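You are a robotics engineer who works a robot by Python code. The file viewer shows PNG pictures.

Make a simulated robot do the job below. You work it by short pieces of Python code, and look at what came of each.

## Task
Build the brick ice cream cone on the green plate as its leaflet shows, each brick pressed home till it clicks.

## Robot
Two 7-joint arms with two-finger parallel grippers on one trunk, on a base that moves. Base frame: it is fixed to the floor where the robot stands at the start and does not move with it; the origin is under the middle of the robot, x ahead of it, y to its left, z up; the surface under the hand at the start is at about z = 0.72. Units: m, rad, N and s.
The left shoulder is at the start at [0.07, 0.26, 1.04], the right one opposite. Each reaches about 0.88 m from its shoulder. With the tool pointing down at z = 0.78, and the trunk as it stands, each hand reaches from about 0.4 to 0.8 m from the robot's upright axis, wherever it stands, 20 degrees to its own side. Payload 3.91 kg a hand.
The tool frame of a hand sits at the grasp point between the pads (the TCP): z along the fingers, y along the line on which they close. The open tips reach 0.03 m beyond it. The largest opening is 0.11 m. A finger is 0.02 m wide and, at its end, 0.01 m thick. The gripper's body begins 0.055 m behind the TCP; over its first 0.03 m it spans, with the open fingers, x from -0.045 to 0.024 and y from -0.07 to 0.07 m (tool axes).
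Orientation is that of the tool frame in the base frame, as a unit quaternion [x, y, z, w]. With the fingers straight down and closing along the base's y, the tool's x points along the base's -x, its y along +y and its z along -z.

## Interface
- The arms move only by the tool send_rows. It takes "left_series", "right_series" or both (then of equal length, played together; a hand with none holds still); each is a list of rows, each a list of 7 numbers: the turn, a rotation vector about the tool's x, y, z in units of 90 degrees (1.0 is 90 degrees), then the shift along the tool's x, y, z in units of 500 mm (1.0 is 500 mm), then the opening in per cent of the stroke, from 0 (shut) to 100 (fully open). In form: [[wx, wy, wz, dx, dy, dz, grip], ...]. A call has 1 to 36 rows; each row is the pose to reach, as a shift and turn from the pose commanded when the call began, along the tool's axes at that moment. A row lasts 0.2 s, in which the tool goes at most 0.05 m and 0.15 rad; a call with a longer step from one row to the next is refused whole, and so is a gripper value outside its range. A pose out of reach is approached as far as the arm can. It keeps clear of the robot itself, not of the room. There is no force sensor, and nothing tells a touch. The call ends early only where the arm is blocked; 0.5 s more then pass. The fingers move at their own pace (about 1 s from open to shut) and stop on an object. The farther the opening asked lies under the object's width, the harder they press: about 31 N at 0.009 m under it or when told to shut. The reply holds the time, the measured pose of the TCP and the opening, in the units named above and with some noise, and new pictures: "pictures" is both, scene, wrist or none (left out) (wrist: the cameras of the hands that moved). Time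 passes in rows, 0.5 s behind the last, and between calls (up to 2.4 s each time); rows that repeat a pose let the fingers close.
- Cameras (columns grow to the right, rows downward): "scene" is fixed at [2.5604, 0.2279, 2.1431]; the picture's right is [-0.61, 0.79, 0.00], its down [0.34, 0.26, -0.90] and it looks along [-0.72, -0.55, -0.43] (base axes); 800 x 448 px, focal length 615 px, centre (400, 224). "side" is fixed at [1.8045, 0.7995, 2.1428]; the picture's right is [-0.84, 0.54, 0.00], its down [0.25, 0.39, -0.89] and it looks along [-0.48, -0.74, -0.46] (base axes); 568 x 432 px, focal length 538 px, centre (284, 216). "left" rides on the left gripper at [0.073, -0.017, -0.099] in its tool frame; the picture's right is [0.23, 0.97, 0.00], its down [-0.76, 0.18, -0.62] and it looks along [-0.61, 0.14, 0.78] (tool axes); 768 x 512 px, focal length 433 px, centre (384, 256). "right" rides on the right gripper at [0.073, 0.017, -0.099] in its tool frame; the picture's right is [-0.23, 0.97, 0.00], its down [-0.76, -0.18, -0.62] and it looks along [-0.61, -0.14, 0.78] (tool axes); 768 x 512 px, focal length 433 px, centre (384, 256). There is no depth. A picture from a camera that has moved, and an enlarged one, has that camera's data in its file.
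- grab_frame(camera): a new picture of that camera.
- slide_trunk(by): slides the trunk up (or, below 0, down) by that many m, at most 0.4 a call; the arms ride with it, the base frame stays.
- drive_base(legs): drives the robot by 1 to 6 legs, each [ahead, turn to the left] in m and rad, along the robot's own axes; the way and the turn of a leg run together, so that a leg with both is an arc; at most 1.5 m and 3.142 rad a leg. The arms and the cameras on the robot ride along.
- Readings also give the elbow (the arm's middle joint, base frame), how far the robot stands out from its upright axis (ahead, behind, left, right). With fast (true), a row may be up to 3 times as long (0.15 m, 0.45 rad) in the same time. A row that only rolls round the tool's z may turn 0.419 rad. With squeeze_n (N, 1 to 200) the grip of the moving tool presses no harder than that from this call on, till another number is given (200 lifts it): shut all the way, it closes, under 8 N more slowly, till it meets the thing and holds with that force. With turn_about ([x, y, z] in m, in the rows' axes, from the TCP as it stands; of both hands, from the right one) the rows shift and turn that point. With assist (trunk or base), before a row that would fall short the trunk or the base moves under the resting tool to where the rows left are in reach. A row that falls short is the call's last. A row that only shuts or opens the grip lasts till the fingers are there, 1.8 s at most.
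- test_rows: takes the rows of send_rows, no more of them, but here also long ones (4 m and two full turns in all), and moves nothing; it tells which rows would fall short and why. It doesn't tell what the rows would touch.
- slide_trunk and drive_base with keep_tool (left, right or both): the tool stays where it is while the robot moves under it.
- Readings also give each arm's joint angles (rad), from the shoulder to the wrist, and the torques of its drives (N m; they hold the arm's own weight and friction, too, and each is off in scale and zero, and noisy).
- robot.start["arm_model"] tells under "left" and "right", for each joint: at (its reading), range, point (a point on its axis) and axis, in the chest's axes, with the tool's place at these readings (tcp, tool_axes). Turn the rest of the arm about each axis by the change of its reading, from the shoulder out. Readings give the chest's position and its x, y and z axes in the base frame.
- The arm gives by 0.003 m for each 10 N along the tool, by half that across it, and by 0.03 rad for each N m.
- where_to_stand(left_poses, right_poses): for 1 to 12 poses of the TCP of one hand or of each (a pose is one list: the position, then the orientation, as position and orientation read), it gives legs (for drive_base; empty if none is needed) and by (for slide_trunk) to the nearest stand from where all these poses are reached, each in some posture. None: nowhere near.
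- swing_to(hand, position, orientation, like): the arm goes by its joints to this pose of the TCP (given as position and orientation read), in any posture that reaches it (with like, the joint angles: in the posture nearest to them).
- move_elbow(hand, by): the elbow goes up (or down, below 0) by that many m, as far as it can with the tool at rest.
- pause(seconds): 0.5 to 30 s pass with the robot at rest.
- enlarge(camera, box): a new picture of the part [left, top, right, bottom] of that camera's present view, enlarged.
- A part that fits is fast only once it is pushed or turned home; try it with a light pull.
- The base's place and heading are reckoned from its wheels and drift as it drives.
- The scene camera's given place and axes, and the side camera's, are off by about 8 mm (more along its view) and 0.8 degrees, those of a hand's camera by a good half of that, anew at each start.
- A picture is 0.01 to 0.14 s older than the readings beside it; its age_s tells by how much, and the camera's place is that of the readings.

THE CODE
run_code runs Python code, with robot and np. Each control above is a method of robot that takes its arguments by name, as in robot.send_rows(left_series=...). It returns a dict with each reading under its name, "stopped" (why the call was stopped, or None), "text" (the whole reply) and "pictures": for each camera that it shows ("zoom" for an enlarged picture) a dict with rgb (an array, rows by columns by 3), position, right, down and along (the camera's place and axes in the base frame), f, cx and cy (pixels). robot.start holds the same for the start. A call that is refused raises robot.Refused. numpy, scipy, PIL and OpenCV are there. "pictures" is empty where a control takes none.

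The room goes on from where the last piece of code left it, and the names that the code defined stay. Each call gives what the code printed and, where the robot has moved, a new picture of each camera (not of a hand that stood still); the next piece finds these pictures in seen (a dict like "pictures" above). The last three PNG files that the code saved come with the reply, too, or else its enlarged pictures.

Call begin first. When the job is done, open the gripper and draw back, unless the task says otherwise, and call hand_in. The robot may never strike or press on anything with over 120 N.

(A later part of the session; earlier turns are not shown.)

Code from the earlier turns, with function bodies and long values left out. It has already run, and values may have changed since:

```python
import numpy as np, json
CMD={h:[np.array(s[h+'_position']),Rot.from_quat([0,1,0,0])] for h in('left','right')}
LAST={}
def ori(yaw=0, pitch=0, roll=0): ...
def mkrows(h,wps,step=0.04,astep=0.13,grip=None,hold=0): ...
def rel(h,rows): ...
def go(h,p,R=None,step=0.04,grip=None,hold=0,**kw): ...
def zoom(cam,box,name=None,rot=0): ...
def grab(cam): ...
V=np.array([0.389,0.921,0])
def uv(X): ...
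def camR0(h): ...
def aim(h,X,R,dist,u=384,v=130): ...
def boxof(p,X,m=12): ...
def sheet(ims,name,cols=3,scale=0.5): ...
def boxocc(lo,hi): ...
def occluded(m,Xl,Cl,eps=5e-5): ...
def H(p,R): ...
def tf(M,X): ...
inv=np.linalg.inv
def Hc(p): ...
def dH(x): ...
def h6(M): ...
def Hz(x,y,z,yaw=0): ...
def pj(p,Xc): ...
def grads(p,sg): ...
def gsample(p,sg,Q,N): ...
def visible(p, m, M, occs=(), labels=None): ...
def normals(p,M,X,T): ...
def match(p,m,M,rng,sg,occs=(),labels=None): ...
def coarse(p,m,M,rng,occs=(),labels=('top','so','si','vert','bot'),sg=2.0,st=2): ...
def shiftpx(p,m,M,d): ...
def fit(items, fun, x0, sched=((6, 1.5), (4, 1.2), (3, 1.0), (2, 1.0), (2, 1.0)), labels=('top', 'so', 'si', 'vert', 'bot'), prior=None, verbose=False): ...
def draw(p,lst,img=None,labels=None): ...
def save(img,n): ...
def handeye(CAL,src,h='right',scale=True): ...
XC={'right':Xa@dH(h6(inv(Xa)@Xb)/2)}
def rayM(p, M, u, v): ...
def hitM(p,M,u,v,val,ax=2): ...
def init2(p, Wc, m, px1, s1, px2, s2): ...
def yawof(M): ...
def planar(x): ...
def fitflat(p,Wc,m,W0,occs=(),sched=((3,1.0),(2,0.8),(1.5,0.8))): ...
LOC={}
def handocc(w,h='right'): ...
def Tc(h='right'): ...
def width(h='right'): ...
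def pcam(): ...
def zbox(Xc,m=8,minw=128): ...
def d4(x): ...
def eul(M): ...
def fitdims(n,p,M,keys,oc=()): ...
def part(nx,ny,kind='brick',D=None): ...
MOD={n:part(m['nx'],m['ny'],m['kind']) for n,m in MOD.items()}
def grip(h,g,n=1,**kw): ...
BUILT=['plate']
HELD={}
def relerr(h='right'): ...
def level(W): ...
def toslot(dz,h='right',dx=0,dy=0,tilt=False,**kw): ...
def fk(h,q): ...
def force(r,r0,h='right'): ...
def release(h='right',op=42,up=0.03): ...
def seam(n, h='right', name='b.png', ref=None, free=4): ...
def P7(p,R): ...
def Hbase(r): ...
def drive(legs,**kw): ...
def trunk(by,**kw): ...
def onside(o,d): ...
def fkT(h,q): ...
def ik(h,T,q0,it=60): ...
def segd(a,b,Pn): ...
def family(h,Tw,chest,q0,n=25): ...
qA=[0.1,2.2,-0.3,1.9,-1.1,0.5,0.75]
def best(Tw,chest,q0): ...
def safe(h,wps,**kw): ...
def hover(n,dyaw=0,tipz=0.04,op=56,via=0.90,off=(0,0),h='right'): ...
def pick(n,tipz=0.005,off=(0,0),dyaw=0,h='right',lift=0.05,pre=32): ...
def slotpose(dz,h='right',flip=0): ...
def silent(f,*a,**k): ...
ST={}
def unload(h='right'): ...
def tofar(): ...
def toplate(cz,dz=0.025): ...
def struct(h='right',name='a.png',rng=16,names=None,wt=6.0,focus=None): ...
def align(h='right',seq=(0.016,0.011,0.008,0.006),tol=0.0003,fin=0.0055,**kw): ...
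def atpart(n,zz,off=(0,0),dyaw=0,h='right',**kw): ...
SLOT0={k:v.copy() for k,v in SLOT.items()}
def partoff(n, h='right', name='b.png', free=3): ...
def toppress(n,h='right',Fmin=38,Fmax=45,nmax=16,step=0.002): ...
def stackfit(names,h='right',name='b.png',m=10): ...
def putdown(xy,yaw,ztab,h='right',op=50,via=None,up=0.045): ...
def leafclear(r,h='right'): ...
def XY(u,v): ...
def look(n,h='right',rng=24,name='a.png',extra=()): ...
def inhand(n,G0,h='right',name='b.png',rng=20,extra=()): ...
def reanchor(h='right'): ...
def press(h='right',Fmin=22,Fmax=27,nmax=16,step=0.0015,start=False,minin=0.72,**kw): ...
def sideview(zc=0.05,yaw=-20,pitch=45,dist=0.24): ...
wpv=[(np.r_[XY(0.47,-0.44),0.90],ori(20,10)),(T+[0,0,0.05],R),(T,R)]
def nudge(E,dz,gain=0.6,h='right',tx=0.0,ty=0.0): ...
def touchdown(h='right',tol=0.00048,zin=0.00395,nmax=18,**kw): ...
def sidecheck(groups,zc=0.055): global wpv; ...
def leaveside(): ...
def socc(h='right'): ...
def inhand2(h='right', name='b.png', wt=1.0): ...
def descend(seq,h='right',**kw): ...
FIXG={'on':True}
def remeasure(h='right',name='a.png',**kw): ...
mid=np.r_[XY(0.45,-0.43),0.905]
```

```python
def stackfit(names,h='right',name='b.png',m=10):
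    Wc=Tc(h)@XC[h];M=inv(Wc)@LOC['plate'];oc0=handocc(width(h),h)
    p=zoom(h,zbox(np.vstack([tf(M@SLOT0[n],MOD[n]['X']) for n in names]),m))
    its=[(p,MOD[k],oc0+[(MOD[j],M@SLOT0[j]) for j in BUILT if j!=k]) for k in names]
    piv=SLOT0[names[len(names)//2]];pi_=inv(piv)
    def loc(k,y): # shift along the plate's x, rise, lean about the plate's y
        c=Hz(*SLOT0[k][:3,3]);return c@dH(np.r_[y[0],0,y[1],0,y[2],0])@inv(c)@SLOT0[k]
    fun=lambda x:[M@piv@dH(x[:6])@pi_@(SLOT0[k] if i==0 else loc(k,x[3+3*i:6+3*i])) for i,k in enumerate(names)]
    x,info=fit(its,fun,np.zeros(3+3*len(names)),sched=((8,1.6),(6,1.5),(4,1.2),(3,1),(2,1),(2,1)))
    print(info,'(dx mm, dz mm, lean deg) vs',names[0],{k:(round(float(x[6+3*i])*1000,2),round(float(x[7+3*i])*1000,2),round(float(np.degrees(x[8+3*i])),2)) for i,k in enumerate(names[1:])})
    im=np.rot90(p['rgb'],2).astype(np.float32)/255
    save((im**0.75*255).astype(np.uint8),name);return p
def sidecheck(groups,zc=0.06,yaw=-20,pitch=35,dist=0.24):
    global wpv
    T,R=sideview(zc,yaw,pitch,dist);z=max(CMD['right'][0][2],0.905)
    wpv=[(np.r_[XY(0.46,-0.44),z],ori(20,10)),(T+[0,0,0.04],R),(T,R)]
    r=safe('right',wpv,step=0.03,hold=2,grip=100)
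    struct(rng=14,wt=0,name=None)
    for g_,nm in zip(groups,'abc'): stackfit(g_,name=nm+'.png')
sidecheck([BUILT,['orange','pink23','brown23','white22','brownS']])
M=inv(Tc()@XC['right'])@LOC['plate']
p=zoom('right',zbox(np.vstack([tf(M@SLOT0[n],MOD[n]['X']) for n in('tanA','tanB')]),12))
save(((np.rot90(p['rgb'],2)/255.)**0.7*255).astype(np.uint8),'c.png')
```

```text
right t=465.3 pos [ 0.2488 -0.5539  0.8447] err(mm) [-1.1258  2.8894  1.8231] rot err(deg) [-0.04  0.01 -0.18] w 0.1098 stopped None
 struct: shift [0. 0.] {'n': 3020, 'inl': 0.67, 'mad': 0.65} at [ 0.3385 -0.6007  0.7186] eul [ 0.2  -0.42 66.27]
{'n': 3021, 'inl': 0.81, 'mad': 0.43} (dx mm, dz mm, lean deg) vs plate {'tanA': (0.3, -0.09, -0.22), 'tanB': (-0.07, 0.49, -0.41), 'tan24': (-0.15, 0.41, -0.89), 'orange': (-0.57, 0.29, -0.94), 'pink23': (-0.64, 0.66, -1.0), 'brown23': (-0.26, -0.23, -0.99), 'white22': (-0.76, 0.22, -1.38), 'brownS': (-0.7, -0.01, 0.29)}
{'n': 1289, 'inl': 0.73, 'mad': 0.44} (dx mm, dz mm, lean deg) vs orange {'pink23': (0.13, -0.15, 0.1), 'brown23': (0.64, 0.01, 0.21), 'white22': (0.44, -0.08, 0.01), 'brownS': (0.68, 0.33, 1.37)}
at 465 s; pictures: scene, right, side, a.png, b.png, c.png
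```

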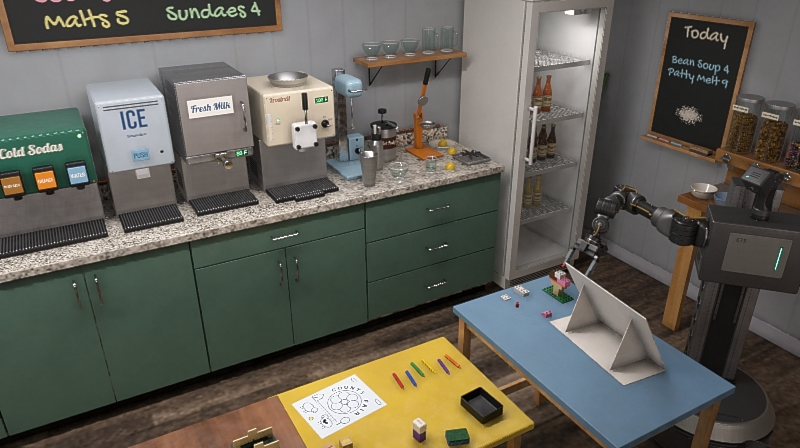

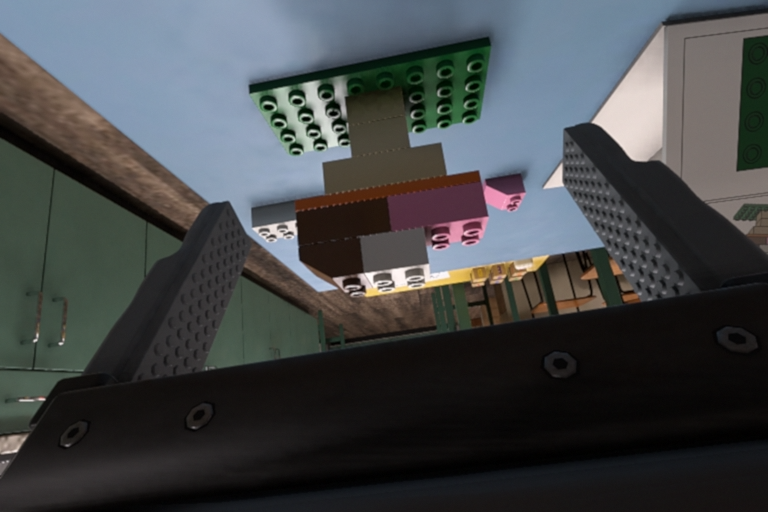

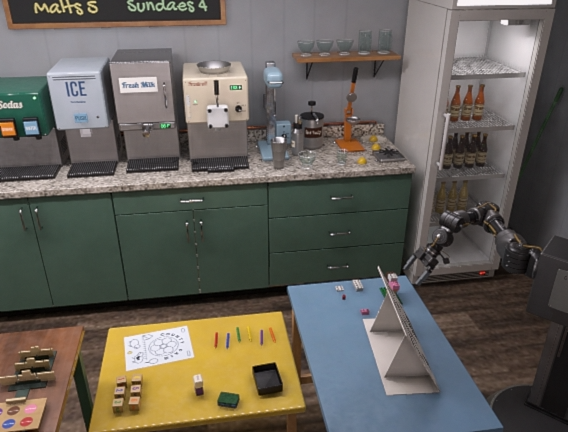

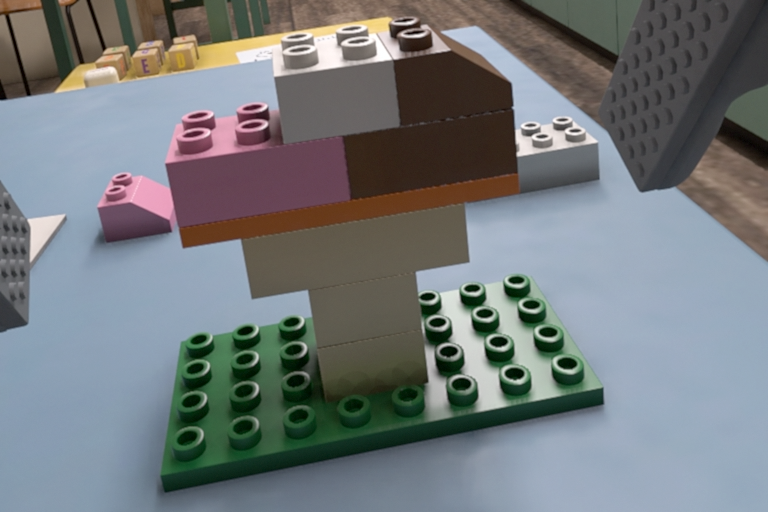

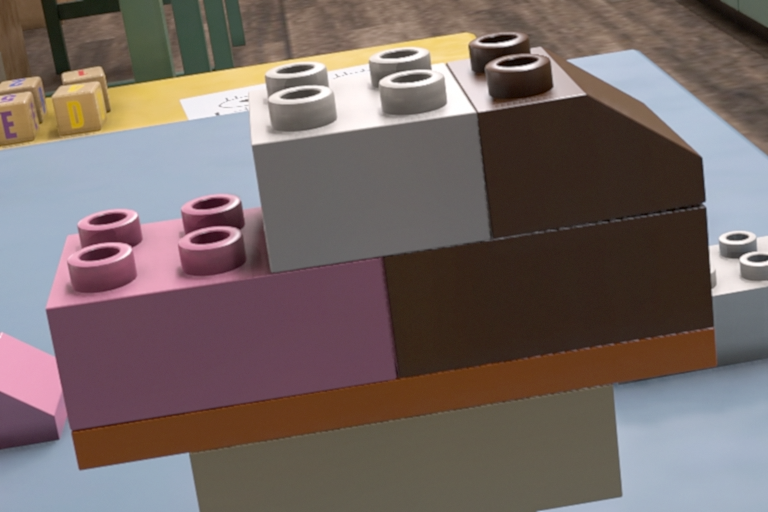

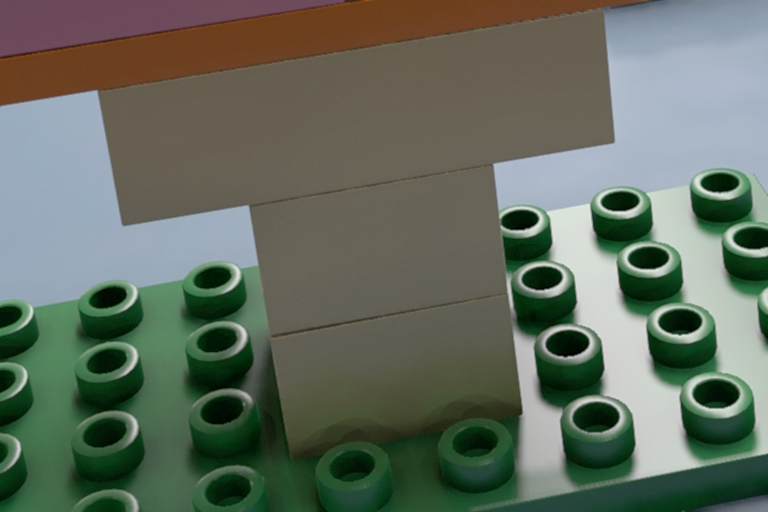

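```python
r=leaveside()
LOC['plate']=level(LOC['plate'])
def overtop(n,x=0,gap=0.008,dyaw=0,y=0):
    W=level(LOC['plate']);c=tf(W,[[x,y,SLOT0[n][2,3]+MOD[n]['h']+0.004]])[0];R=ori(yawof(W)+dyaw)
    return c+[0,0,0.03015+gap]-R.apply([0.001,0,0]),R
T,R=overtop('white22',0.0)
r=safe('right',[(np.r_[XY(0.48,-0.43),0.91],R),(T+[0,0,0.025],R)],grip=6,quiet=True)
r=go('right',T,R,step=0.01,hold=2)
def lean(top,h='right',name='a.png'):
    W0=LOC['plate'].copy()
    silent(struct,h,name=None,names=['plate'],rng=8);Wp=LOC['plate'].copy();i1=LAST['out'].split("'inl': ")[1][:4]
    LOC['plate']=W0;silent(struct,h,name=name,names=top,rng=8,wt=3);Wt=LOC['plate'].copy();i2=LAST['out'].split("'inl': ")[1][:4]
    E=inv(Wp@SLOT0[top[-1]])@Wt@SLOT0[top[-1]];LOC['plate']=Wp
    return 'top vs plate mm %s deg %s fit %s %s'%((E[:3,3]*1000).round(2),eul(E).round(2),i1,i2),E
struct(rng=12)
print(lean(['brown23','brownS','white22'])[0]);print((inv(Tc())@LOC['plate']@SLOT0['white22'])[:3,3]*1000)
```

```text
right t=470.9 pos [ 0.3387 -0.5975  0.8717] err(mm) [-0.233   2.2438  2.1733] rot err(deg) [-0.1  -0.06  0.06] w 0.0055 stopped None
 struct: shift [ 6. -4.] {'n': 885, 'inl': 0.84, 'mad': 0.42} at [ 0.338  -0.5997  0.7175] eul [-0.07 -0.3  65.75]
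top vs plate mm [-0.68  0.08  0.53] deg [-0.39 -0.4  -0.32] fit 0.89 0.81
[ 0.2269  0.7599 62.6193]
at 471 s; pictures: scene, right, side, a.png
```

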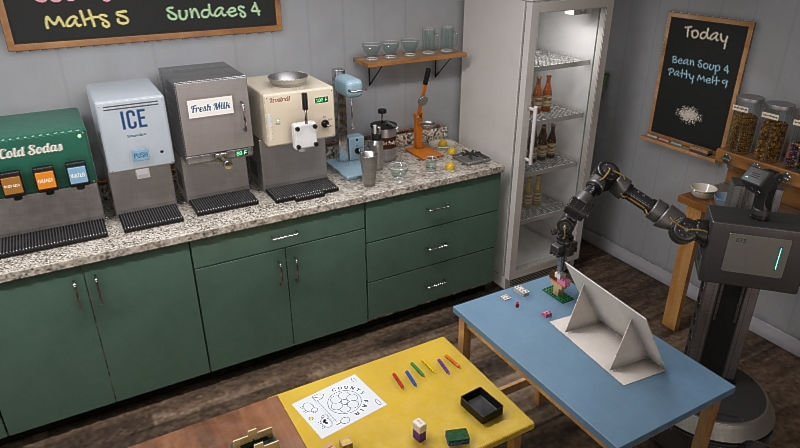

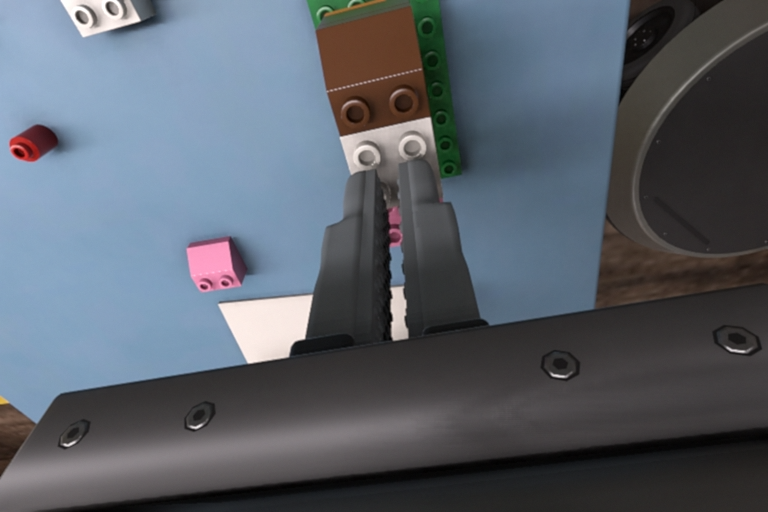

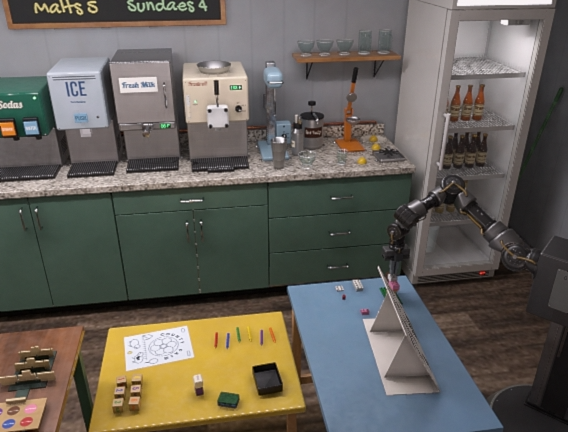

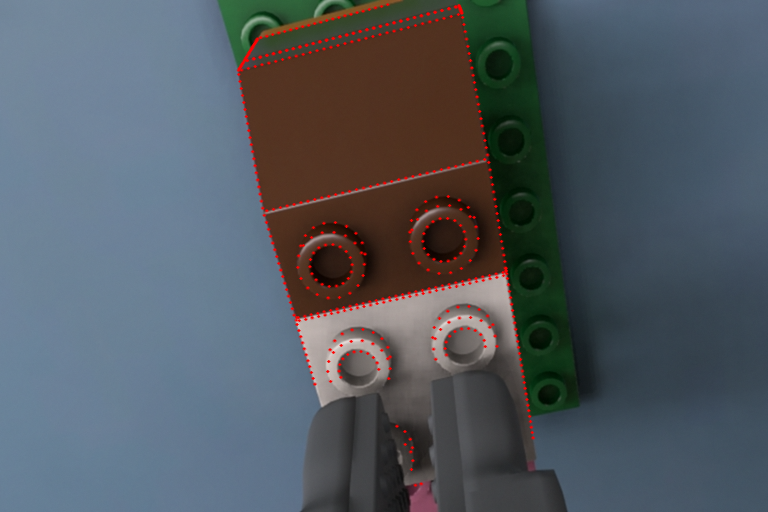

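```python
def tippress(T,R,top,Fmax=35,step=0.0025,nmax=14,h='right',pre=0.0005,side=0.0):
    # T: TCP with the tips just on the surface
    zc=CMD[h][0][2];r0=go(h,T+[0,0,pre],R,step=0.004,hold=1,quiet=True);zp=LOC['plate'][2,3]
    for k in range(nmax):
        r=go(h,CMD[h][0]-[0,0,step]+side*V*(1<=k<=3)/3,hold=1,quiet=True);F=force(r,r0,h)
        if F[2]>3: LOC['plate'][2,3]-=step*0.85
        t,E=lean(top,h);print('F',F.round(1),t,'w',r[h+'_width'])
        if r['stopped'] or F[2]>Fmax or np.abs(E[:2,3]).max()>0.002: break
    r=go(h,np.r_[CMD[h][0][:2],zc],step=0.006,hold=1,quiet=True);LOC['plate'][2,3]=zp
    t,E=lean(top,h);print('after:',t);return E
T,R=overtop('white22',0.001,gap=0)
E=tippress(T,R,['brown23','brownS','white22'],side=0.0005)
```

```text
F [ 1.  -0.2  3.4] top vs plate mm [-0.55  0.4   0.55] deg [-0.34 -0.28 -0.23] fit 0.88 0.83 w 0.0055
F [ 1.6 -0.2  9. ] top vs plate mm [-0.08  0.46  0.34] deg [-0.23  0.26 -0.16] fit 0.89 0.75 w 0.0055
F [ 3.1 -0.1 14.4] top vs plate mm [-0.13  0.52  0.57] deg [-0.27  0.21 -0.14] fit 0.89 0.78 w 0.0055
F [ 2.5  0.4 19.4] top vs plate mm [-0.14  0.64  0.52] deg [ 0.06  0.5  -0.11] fit 0.91 0.72 w 0.0055
F [ 0.   1.1 24.7] top vs plate mm [0.13 0.44 0.78] deg [-0.28  0.35 -0.23] fit 0.9, 0.87 w 0.0055
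F [ 1.7 -0.7 29.7] top vs plate mm [0.17 0.57 0.37] deg [-0.48  0.38 -0.22] fit 0.89 0.86 w 0.0055
F [ 2.3  1.5 35.2] top vs plate mm [0.05 0.77 0.58] deg [-0.04  0.29 -0.16] fit 0.9, 0.86 w 0.0055
after: top vs plate mm [-0.4   0.55 -0.26] deg [ 0.77  1.27 -0.12] fit 0.91 0.76
at 477 s; pictures: scene, side, a.png
```

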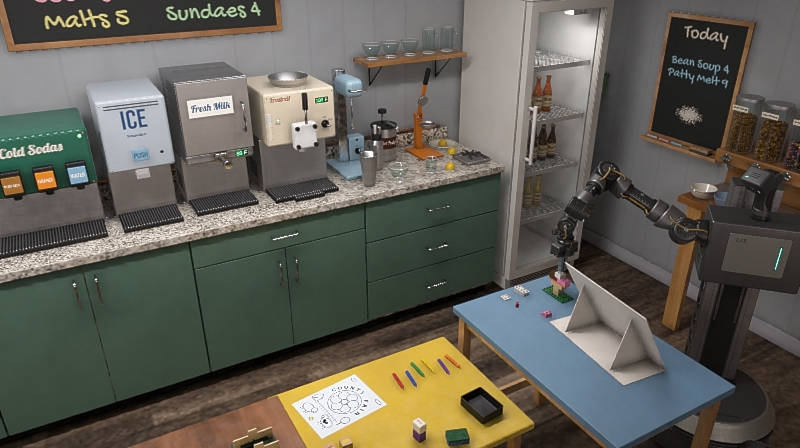

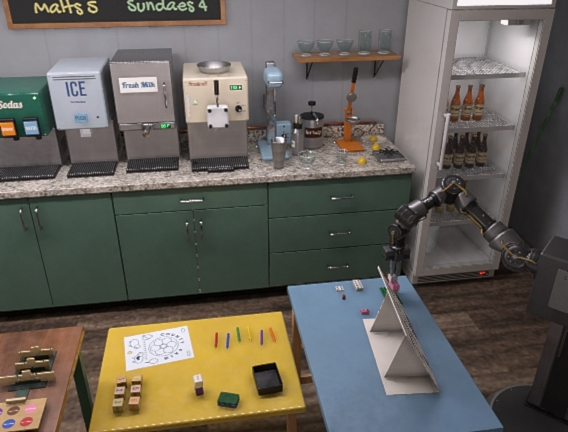

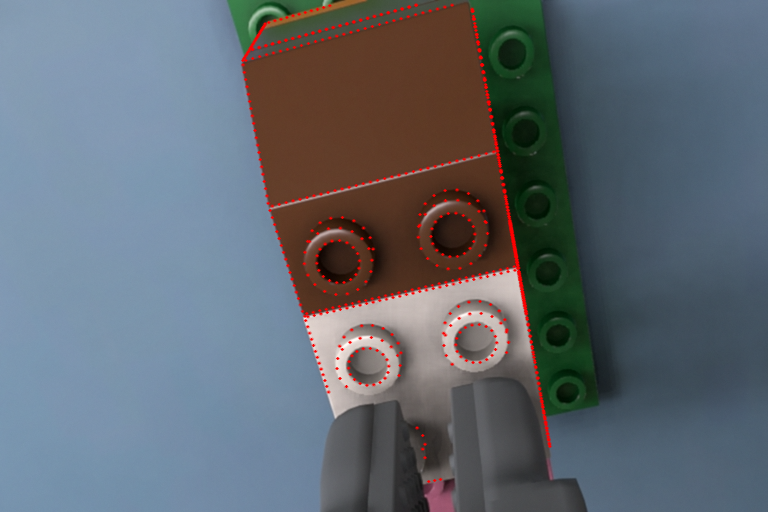

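```python
r=go('right',CMD['right'][0]+[0,0,0.04],grip=48)
print({n:LOC[n][:2,3] for n in('pinkS','white24','whiteP','red')})
for bx,by,hd in((0.08,-0.028,0),(0.08,-0.028,10),(0.05,-0.017,10)):
    ch=Hz(bx,by,1.04,hd);print('base',bx,by,hd)
    for n,pp,o in(('pinkS',(0.51,-0.585,0.752),(64,22)),('whiteP',(0.497,-0.771,0.75),(66,)),('red',(0.528,-0.70,0.752),(66,)),('plate',(0.35,-0.57,0.85),(245,)),('plate hi',(0.338,-0.6,0.93),(66,))):
        print('  ',n,best(H(pp,ori(*o)),ch,qA))
```

```text
right t=477.9 pos [ 0.3353 -0.5954  0.9113] err(mm) [-3.7182  1.9342  1.7733] rot err(deg) [ 0.    0.   -0.11] w 0.0531 stopped None
{'pinkS': array([ 0.5157, -0.5762]), 'white24': array([ 0.4152, -0.7328]), 'whiteP': array([ 0.4936, -0.7686]), 'red': array([ 0.5259, -0.6996])}
base 0.08 -0.028 0
   pinkS margin 0.51 (j1) q [-0.64  2.02 -0.08  1.69 -0.45  0.51  0.95] elbow [ 0.27 -0.63  1.15] leaf 0.138
   whiteP margin 0.21 (j1) q [-0.94  2.18 -0.21  1.18 -0.42  0.71  0.76] elbow [ 0.34 -0.6   1.14] leaf 0.198
   red margin 0.26 (j1) q [-0.9   2.24 -0.12  1.37 -0.49  0.58  0.88] elbow [ 0.35 -0.59  1.16] leaf 0.148
   plate margin 0.22 (j4) q [ 0.29  2.02 -0.45  2.29 -1.19  0.23 -2.11] elbow [ 0.13 -0.64  1.19] leaf 0.183
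   plate hi margin 0.29 (j2) q [ 0.31  2.27 -0.49  2.18 -1.09  0.48  0.86] elbow [ 0.1  -0.59  1.27] leaf 0.236
base 0.08 -0.028 10
   pinkS margin 0.73 (j5) q [ 0.32  1.84 -0.87  1.74 -0.74  0.45  0.77] elbow [ 0.25 -0.64  1.12] leaf 0.139
   whiteP margin 0.67 (j2) q [-0.45  1.89 -0.44  1.18 -0.79  0.59  0.45] elbow [ 0.33 -0.62  1.12] leaf 0.205
   red margin 0.62 (j2) q [-0.45  1.95 -0.34  1.41 -0.8   0.45  0.64] elbow [ 0.34 -0.61  1.14] leaf 0.156
   plate margin 0.19 (j4) q [ 0.31  2.37 -1.03  2.32 -0.66  0.22 -2.22] elbow [ 0.18 -0.56  1.29] leaf 0.183
   plate hi margin 0.21 (j2) q [ 0.7   2.36 -0.85  2.2  -1.22  0.47  0.74] elbow [ 0.1  -0.58  1.25] leaf 0.236
base 0.05 -0.017 10
   pinkS margin 0.74 (j2) q [ 0.01  1.82 -0.58  1.62 -0.72  0.52  0.77] elbow [ 0.25 -0.62  1.12] leaf 0.138
   whiteP margin 0.40 (j1) q [-0.75  1.96 -0.33  1.05 -0.6   0.74  0.57] elbow [ 0.34 -0.59  1.12] leaf 0.190
   red margin 0.48 (j1) q [-0.67  1.96 -0.14  1.26 -0.82  0.53  0.61] elbow [ 0.33 -0.59  1.13] leaf 0.149
   plate margin 0.28 (j4) q [ 0.63  2.15 -0.9   2.23 -1.14  0.25 -2.23] elbow [ 0.13 -0.6   1.2 ] leaf 0.183
   plate hi margin 0.25 (j5) q [ 0.61  2.3  -0.79  2.11 -1.22  0.47  0.73] elbow [ 0.1  -0.57  1.25] leaf 0.236
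at 478 s; pictures: scene, right, side
```

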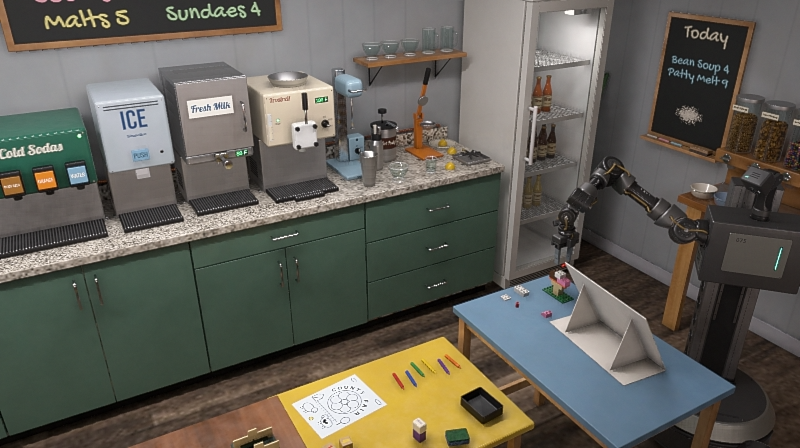

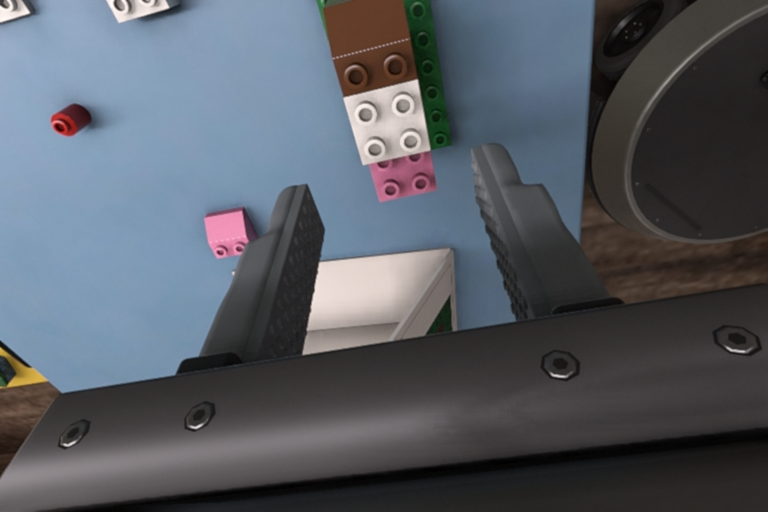

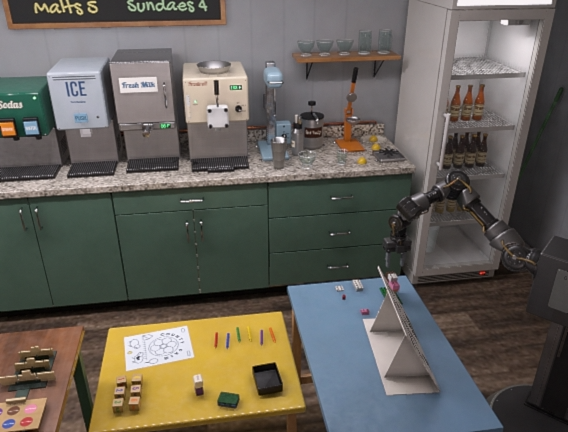

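```python
r=go('right',CMD['right'][0]+[-0.01,-0.02,0.04],quiet=True)
W_old=level(LOC['plate'])
r=drive([[0,-0.66],[0.1214,0],[0,0.526]]);reanchor()
r=safe('right',[(np.r_[XY(0.545,-0.46),0.93],ori(66))],hold=2,grip=100);print(r['right_joint angles'])
LOC['plate']=level(LOC['plate']);struct(rng=26)
```

```text
left t=483.4 pos [0.2378 0.3447 1.0975] err(mm) [1.846  1.1669 0.1   ] rot err(deg) [-0.13  0.08 -0.17] w 0.11 stopped None
right t=483.4 pos [ 0.3781 -0.6866  0.9505] err(mm) [-5.0772 -0.9252  0.9733] rot err(deg) [-0.04 -0.16 -0.34] w 0.0531 stopped None
[0.0556, -0.0127, 0.215] [0.303, 0.284, 0.603, 0.792] None
re-anchor mm [-4.6368 -0.9719 -0.0821] deg [-0.0001 -0.1626 -0.3463]
right t=484.6 pos [ 0.3241 -0.6349  0.9307] err(mm) [1.095 0.765 0.7  ] rot err(deg) [-0.19 -0.12 -0.24] w 0.11 stopped None
[0.684, 2.37, -0.976, 1.997, -1.203, 0.482, 0.545]
 struct: shift [14. 14.] {'n': 1868, 'inl': 0.86, 'mad': 0.46} at [ 0.3362 -0.5948  0.7201] eul [ 0.13 -0.08 66.14]
at 485 s; pictures: scene, right, left, side, a.png
```

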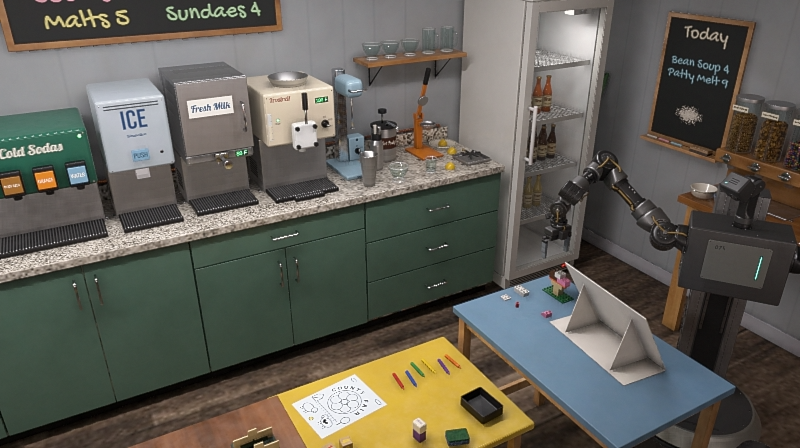

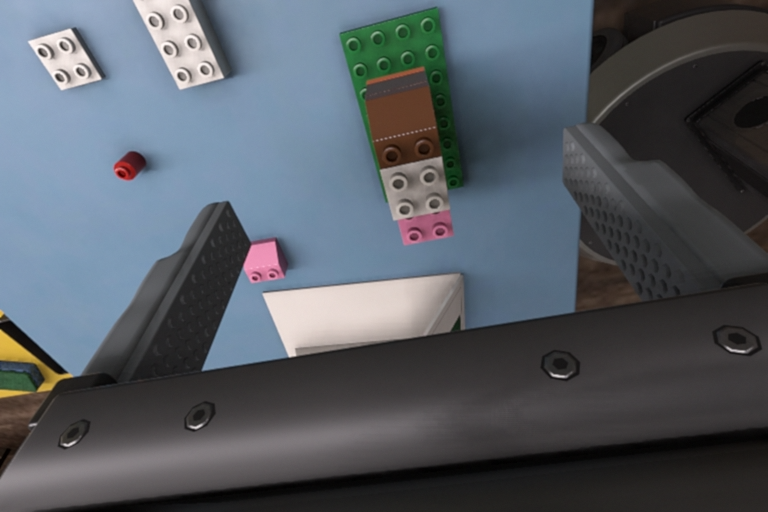

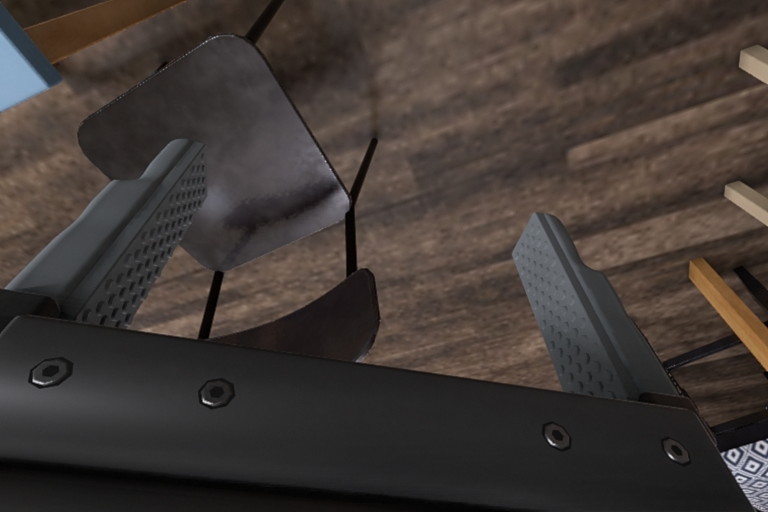

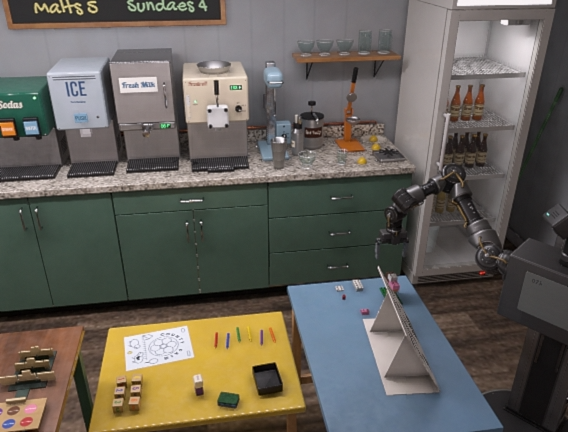

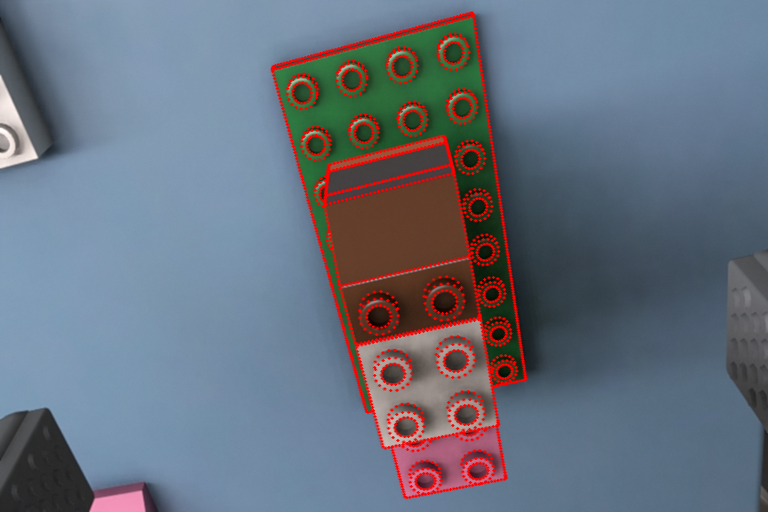

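```python
Dm=level(LOC['plate'])@inv(W_old)
for n in('white24','whiteP','red','pinkS'): LOC[n]=Dm@LOC[n];LOC[n][2,3]=0.7198
pf=grab('right');Wc=Tc()@XC['right']
A_=hitM(pf,Wc,463,272,0.722);B_=hitM(pf,Wc,263,293,0.722);print('leaflet base corners',uv(A_),uv(B_))
LD=(B_-A_)/np.linalg.norm(B_-A_);LN=np.cross([0,0,1],LD);LBOT=A_;LTOP=A_+LD*0.157+[0,0,0.27]
LEAF=np.array([LBOT+(LTOP-LBOT)*a+LN*b for a in np.linspace(0,1,16) for b in np.linspace(0,0.44,23)])
def tiltpose(n,pitch,back=0.0,offx=-0.006,tipz=0.0058):
    g=LOC[n];R=ori(yawof(g)+180,pitch);c=tf(g,[[offx,0,tipz]])[0]
    return c-R.apply([0.001,0,0.03015+back]),R
T,R=tiltpose('pinkS',22,0.055);print(uv(T))
r=safe('right',[(np.r_[XY(0.68,-0.44),0.90],ori(65,10)),(T,R)],step=0.03,grip=48,hold=2);print(leafclear(r),r['right_elbow'])
p,M=look('pinkS',rng=60);print(uv(LOC['pinkS'][:3,3]))
```

```text
leaflet base corners [ 0.5232 -0.2614  0.722 ] [ 0.714  -0.2834  0.722 ]
[ 0.6939 -0.3508  0.8049]
right t=487.1 pos [ 0.5033 -0.5933  0.8074] err(mm) [ 0.4588 -0.034   2.4757] rot err(deg) [-0.11 -0.22 -0.33] w 0.0526 stopped None
[0.32  0.143 0.124] [0.2309, -0.6179, 1.1216]
pinkS shift [ 12. -10.] {'n': 277, 'inl': 0.83, 'mad': 0.21} at [ 0.513  -0.5694  0.7177] yaw -115.72 moved mm [-0.7426  1.4015 -2.1488]
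[ 0.694  -0.3249  0.7177]
at 487 s; pictures: scene, right, side, a.png
```

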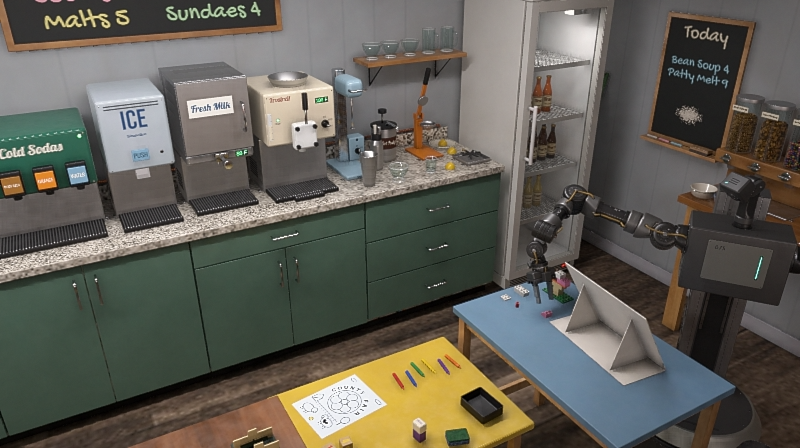

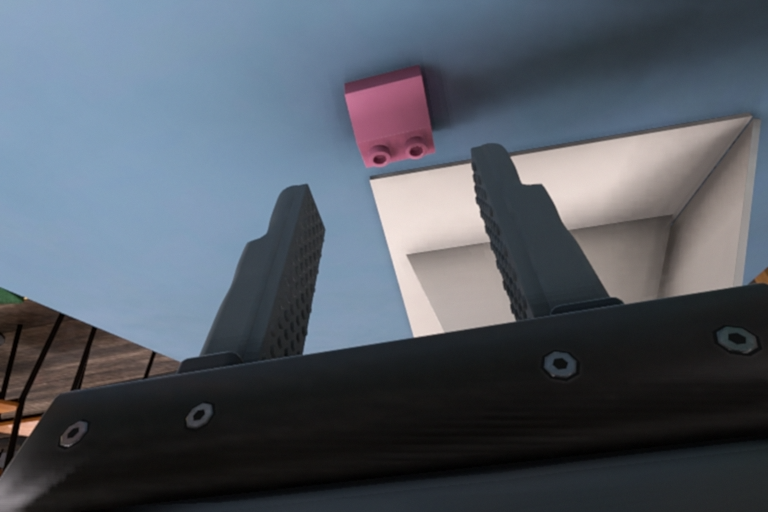

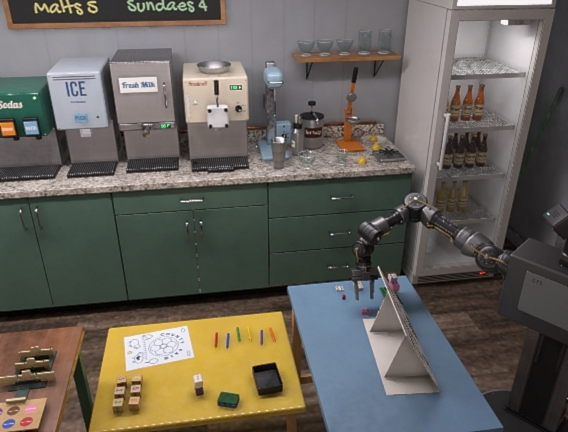

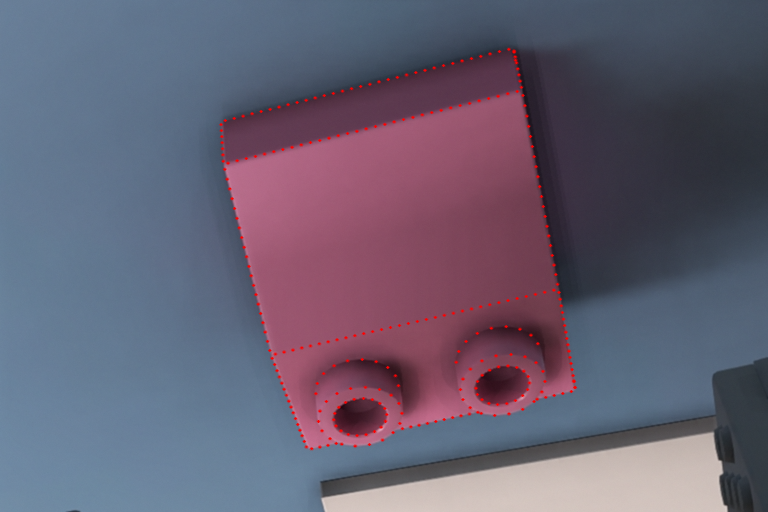

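```python
import inspect
T,R=tiltpose('pinkS',22,0.022)
r=safe('right',[(T,R)],step=0.012,hold=2)
look('pinkS')
print(leafclear(r))
```

```text
right t=488.2 pos [ 0.5086 -0.5806  0.7742] err(mm) [1.081  0.1541 2.0215] rot err(deg) [-0.11 -0.22 -0.47] w 0.0526 stopped None
pinkS shift [ 2. -4.] {'n': 276, 'inl': 0.74, 'mad': 0.44} at [ 0.5122 -0.5703  0.7181] yaw -115.48 moved mm [-0.798  -0.876   0.4211]
[0.308 0.133 0.123]
at 488 s; pictures: scene, right, side, a.png
```

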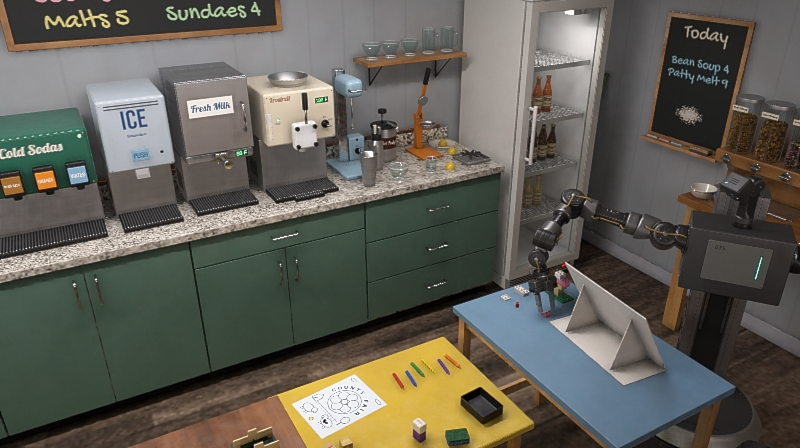

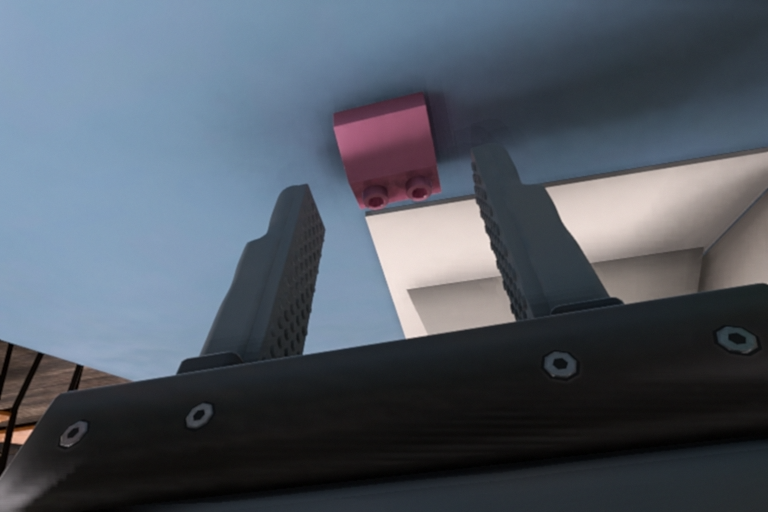

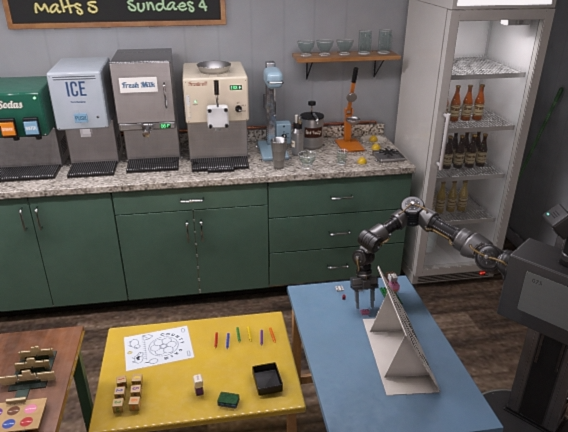

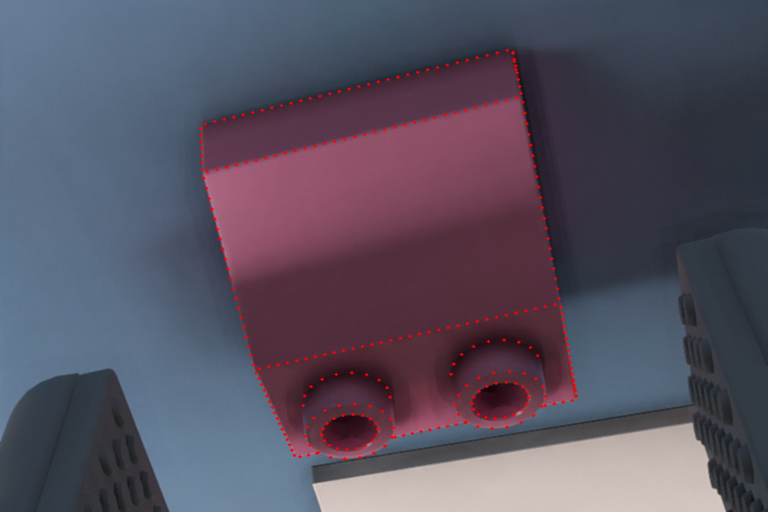

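```python
T,R=tiltpose('pinkS',22,0.008)
r=safe('right',[(T,R)],step=0.008,hold=2,quiet=True);r0=r
look('pinkS')
T,R=tiltpose('pinkS',22,0.0)
r=safe('right',[(T,R)],step=0.005,hold=2)
print(force(r,r0).round(1))
look('pinkS')
G0=inv(Tc())@LOC['pinkS'];print(G0[:3,3]*1000, leafclear(r))
```

```text
pinkS shift [2. 6.] {'n': 274, 'inl': 0.72, 'mad': 0.51} at [ 0.5124 -0.5697  0.7184] yaw -115.28 moved mm [0.1853 0.5882 0.3051]
right t=490.0 pos [ 0.5101 -0.5747  0.7542] err(mm) [-0.4134 -1.0683  1.6933] rot err(deg) [-0.13 -0.14 -0.38] w 0.0526 stopped None
[0.8 0.1 1.3]
pinkS shift [0. 6.] {'n': 272, 'inl': 0.7, 'mad': 0.51} at [ 0.5127 -0.5693  0.7186] yaw -115.61 moved mm [0.3611 0.4044 0.2449]
[ 8.1621 -0.1537 33.2477] [0.3   0.13  0.125]
at 490 s; pictures: scene, right, side, a.png
```

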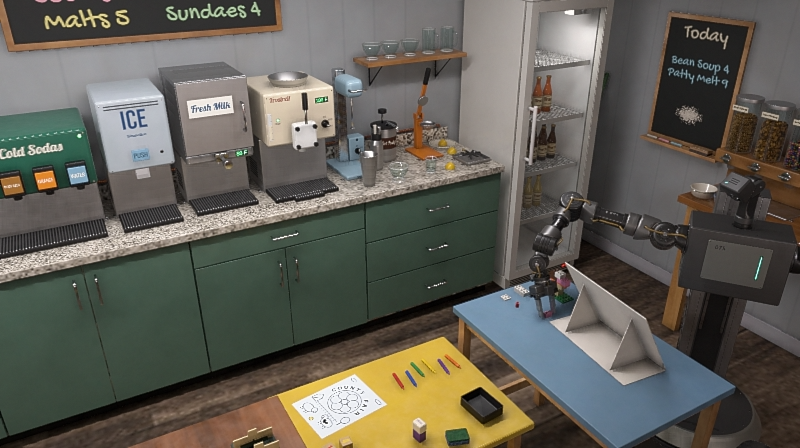

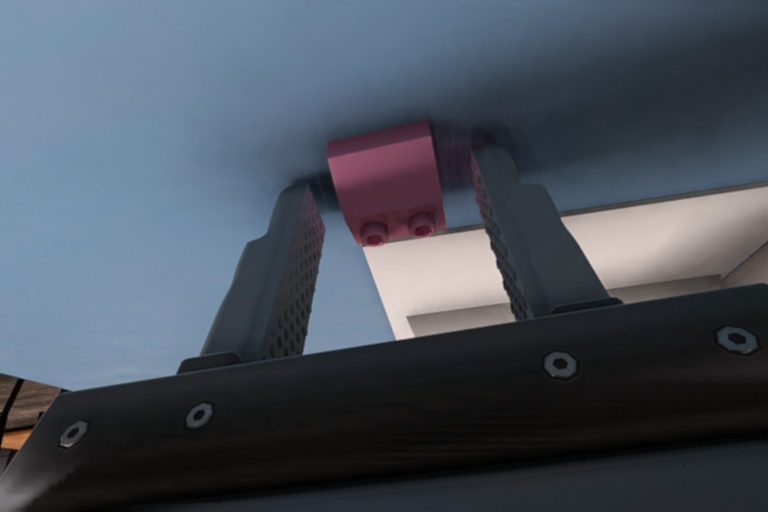

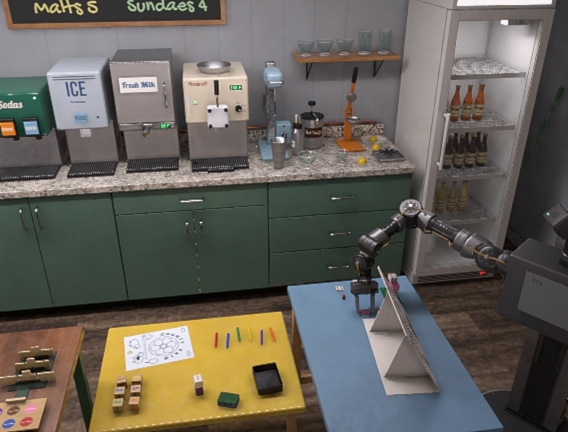

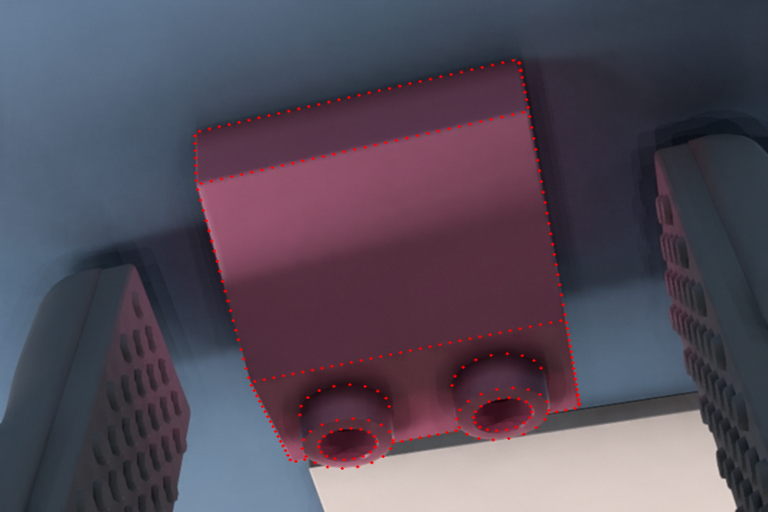

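```python
grip('right',32,quiet=True);r=grip('right',0)
r=go('right',CMD['right'][0]+[0,0,0.012]-0.004*np.r_[V[:2],0],step=0.008,hold=0,quiet=True)
r=go('right',CMD['right'][0]+[0,0,0.025]-0.02*np.r_[V[:2],0],step=0.015,hold=1)
G0[1,3]=0
G=inhand('pinkS',G0);HELD['right']=('pinkS',G)
print(eul(Tc()@G), leafclear(r))
```

```text
right t=491.6 pos [ 0.5101 -0.575   0.7541] err(mm) [-0.4134 -1.3683  1.5933] rot err(deg) [-0.13 -0.14 -0.38] w 0.0309 stopped None
right t=493.5 pos [ 0.5024 -0.5956  0.7911] err(mm) [1.2226 0.1357 1.5933] rot err(deg) [-0.13 -0.14 -0.38] w 0.0309 stopped None
pinkS in hand: shift [0. 2.] {'n': 224, 'inl': 0.69, 'mad': 0.59} pos(tool) mm [ 8.0817  0.2818 33.0167] eul [  -0.8164  -22.1484 -179.6819]
[  -0.6972   -0.1487 -114.9899] [0.316 0.147 0.132]
at 494 s; pictures: scene, right, side, b.png
```

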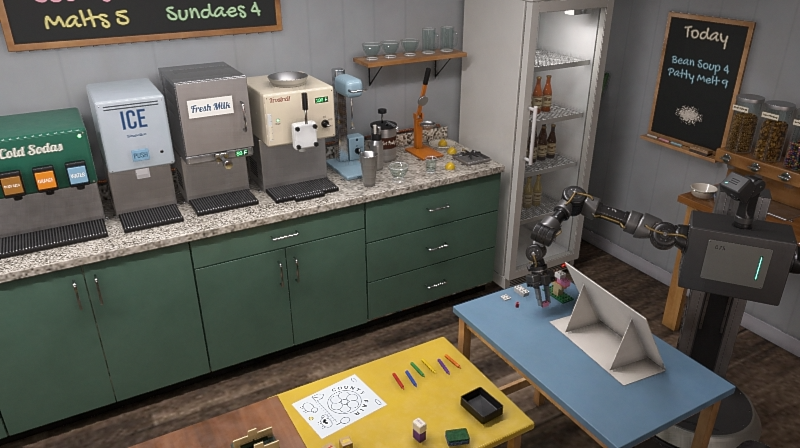

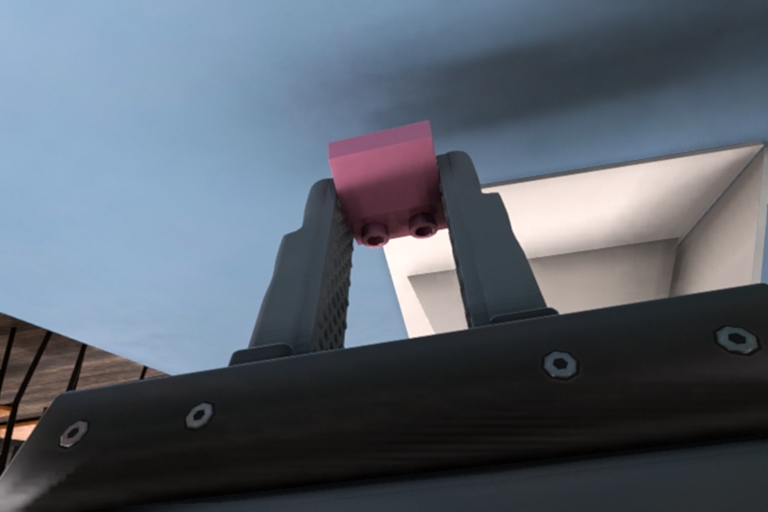

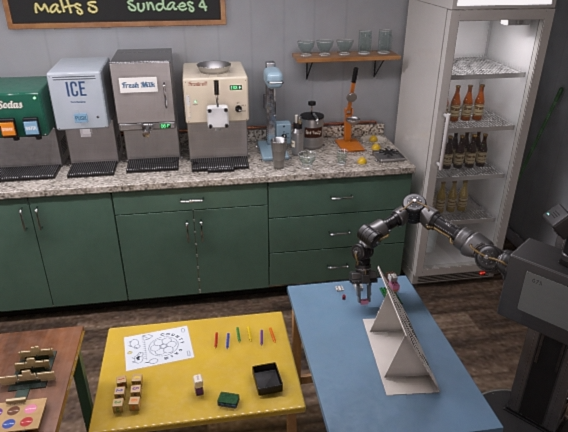

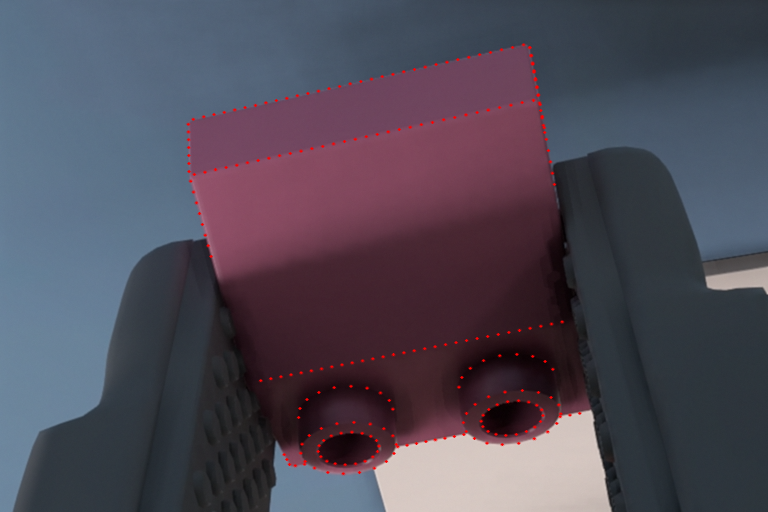

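```python
r=putdown(XY(0.68,-0.42),-114.0,0.7182,op=48,up=0.035)
print(leafclear(r))
```

```text
set down at cmd -2.5 mm, F [1.1 1.2 7.7]
pinkS shift [ 4. 14.] {'n': 278, 'inl': 0.79, 'mad': 0.45} at [ 0.4628 -0.6509  0.7186] yaw -114.59 moved mm [-0.1237  0.3912  1.9294]
[0.326 0.216 0.186]
at 501 s; pictures: scene, right, side, a.png
```

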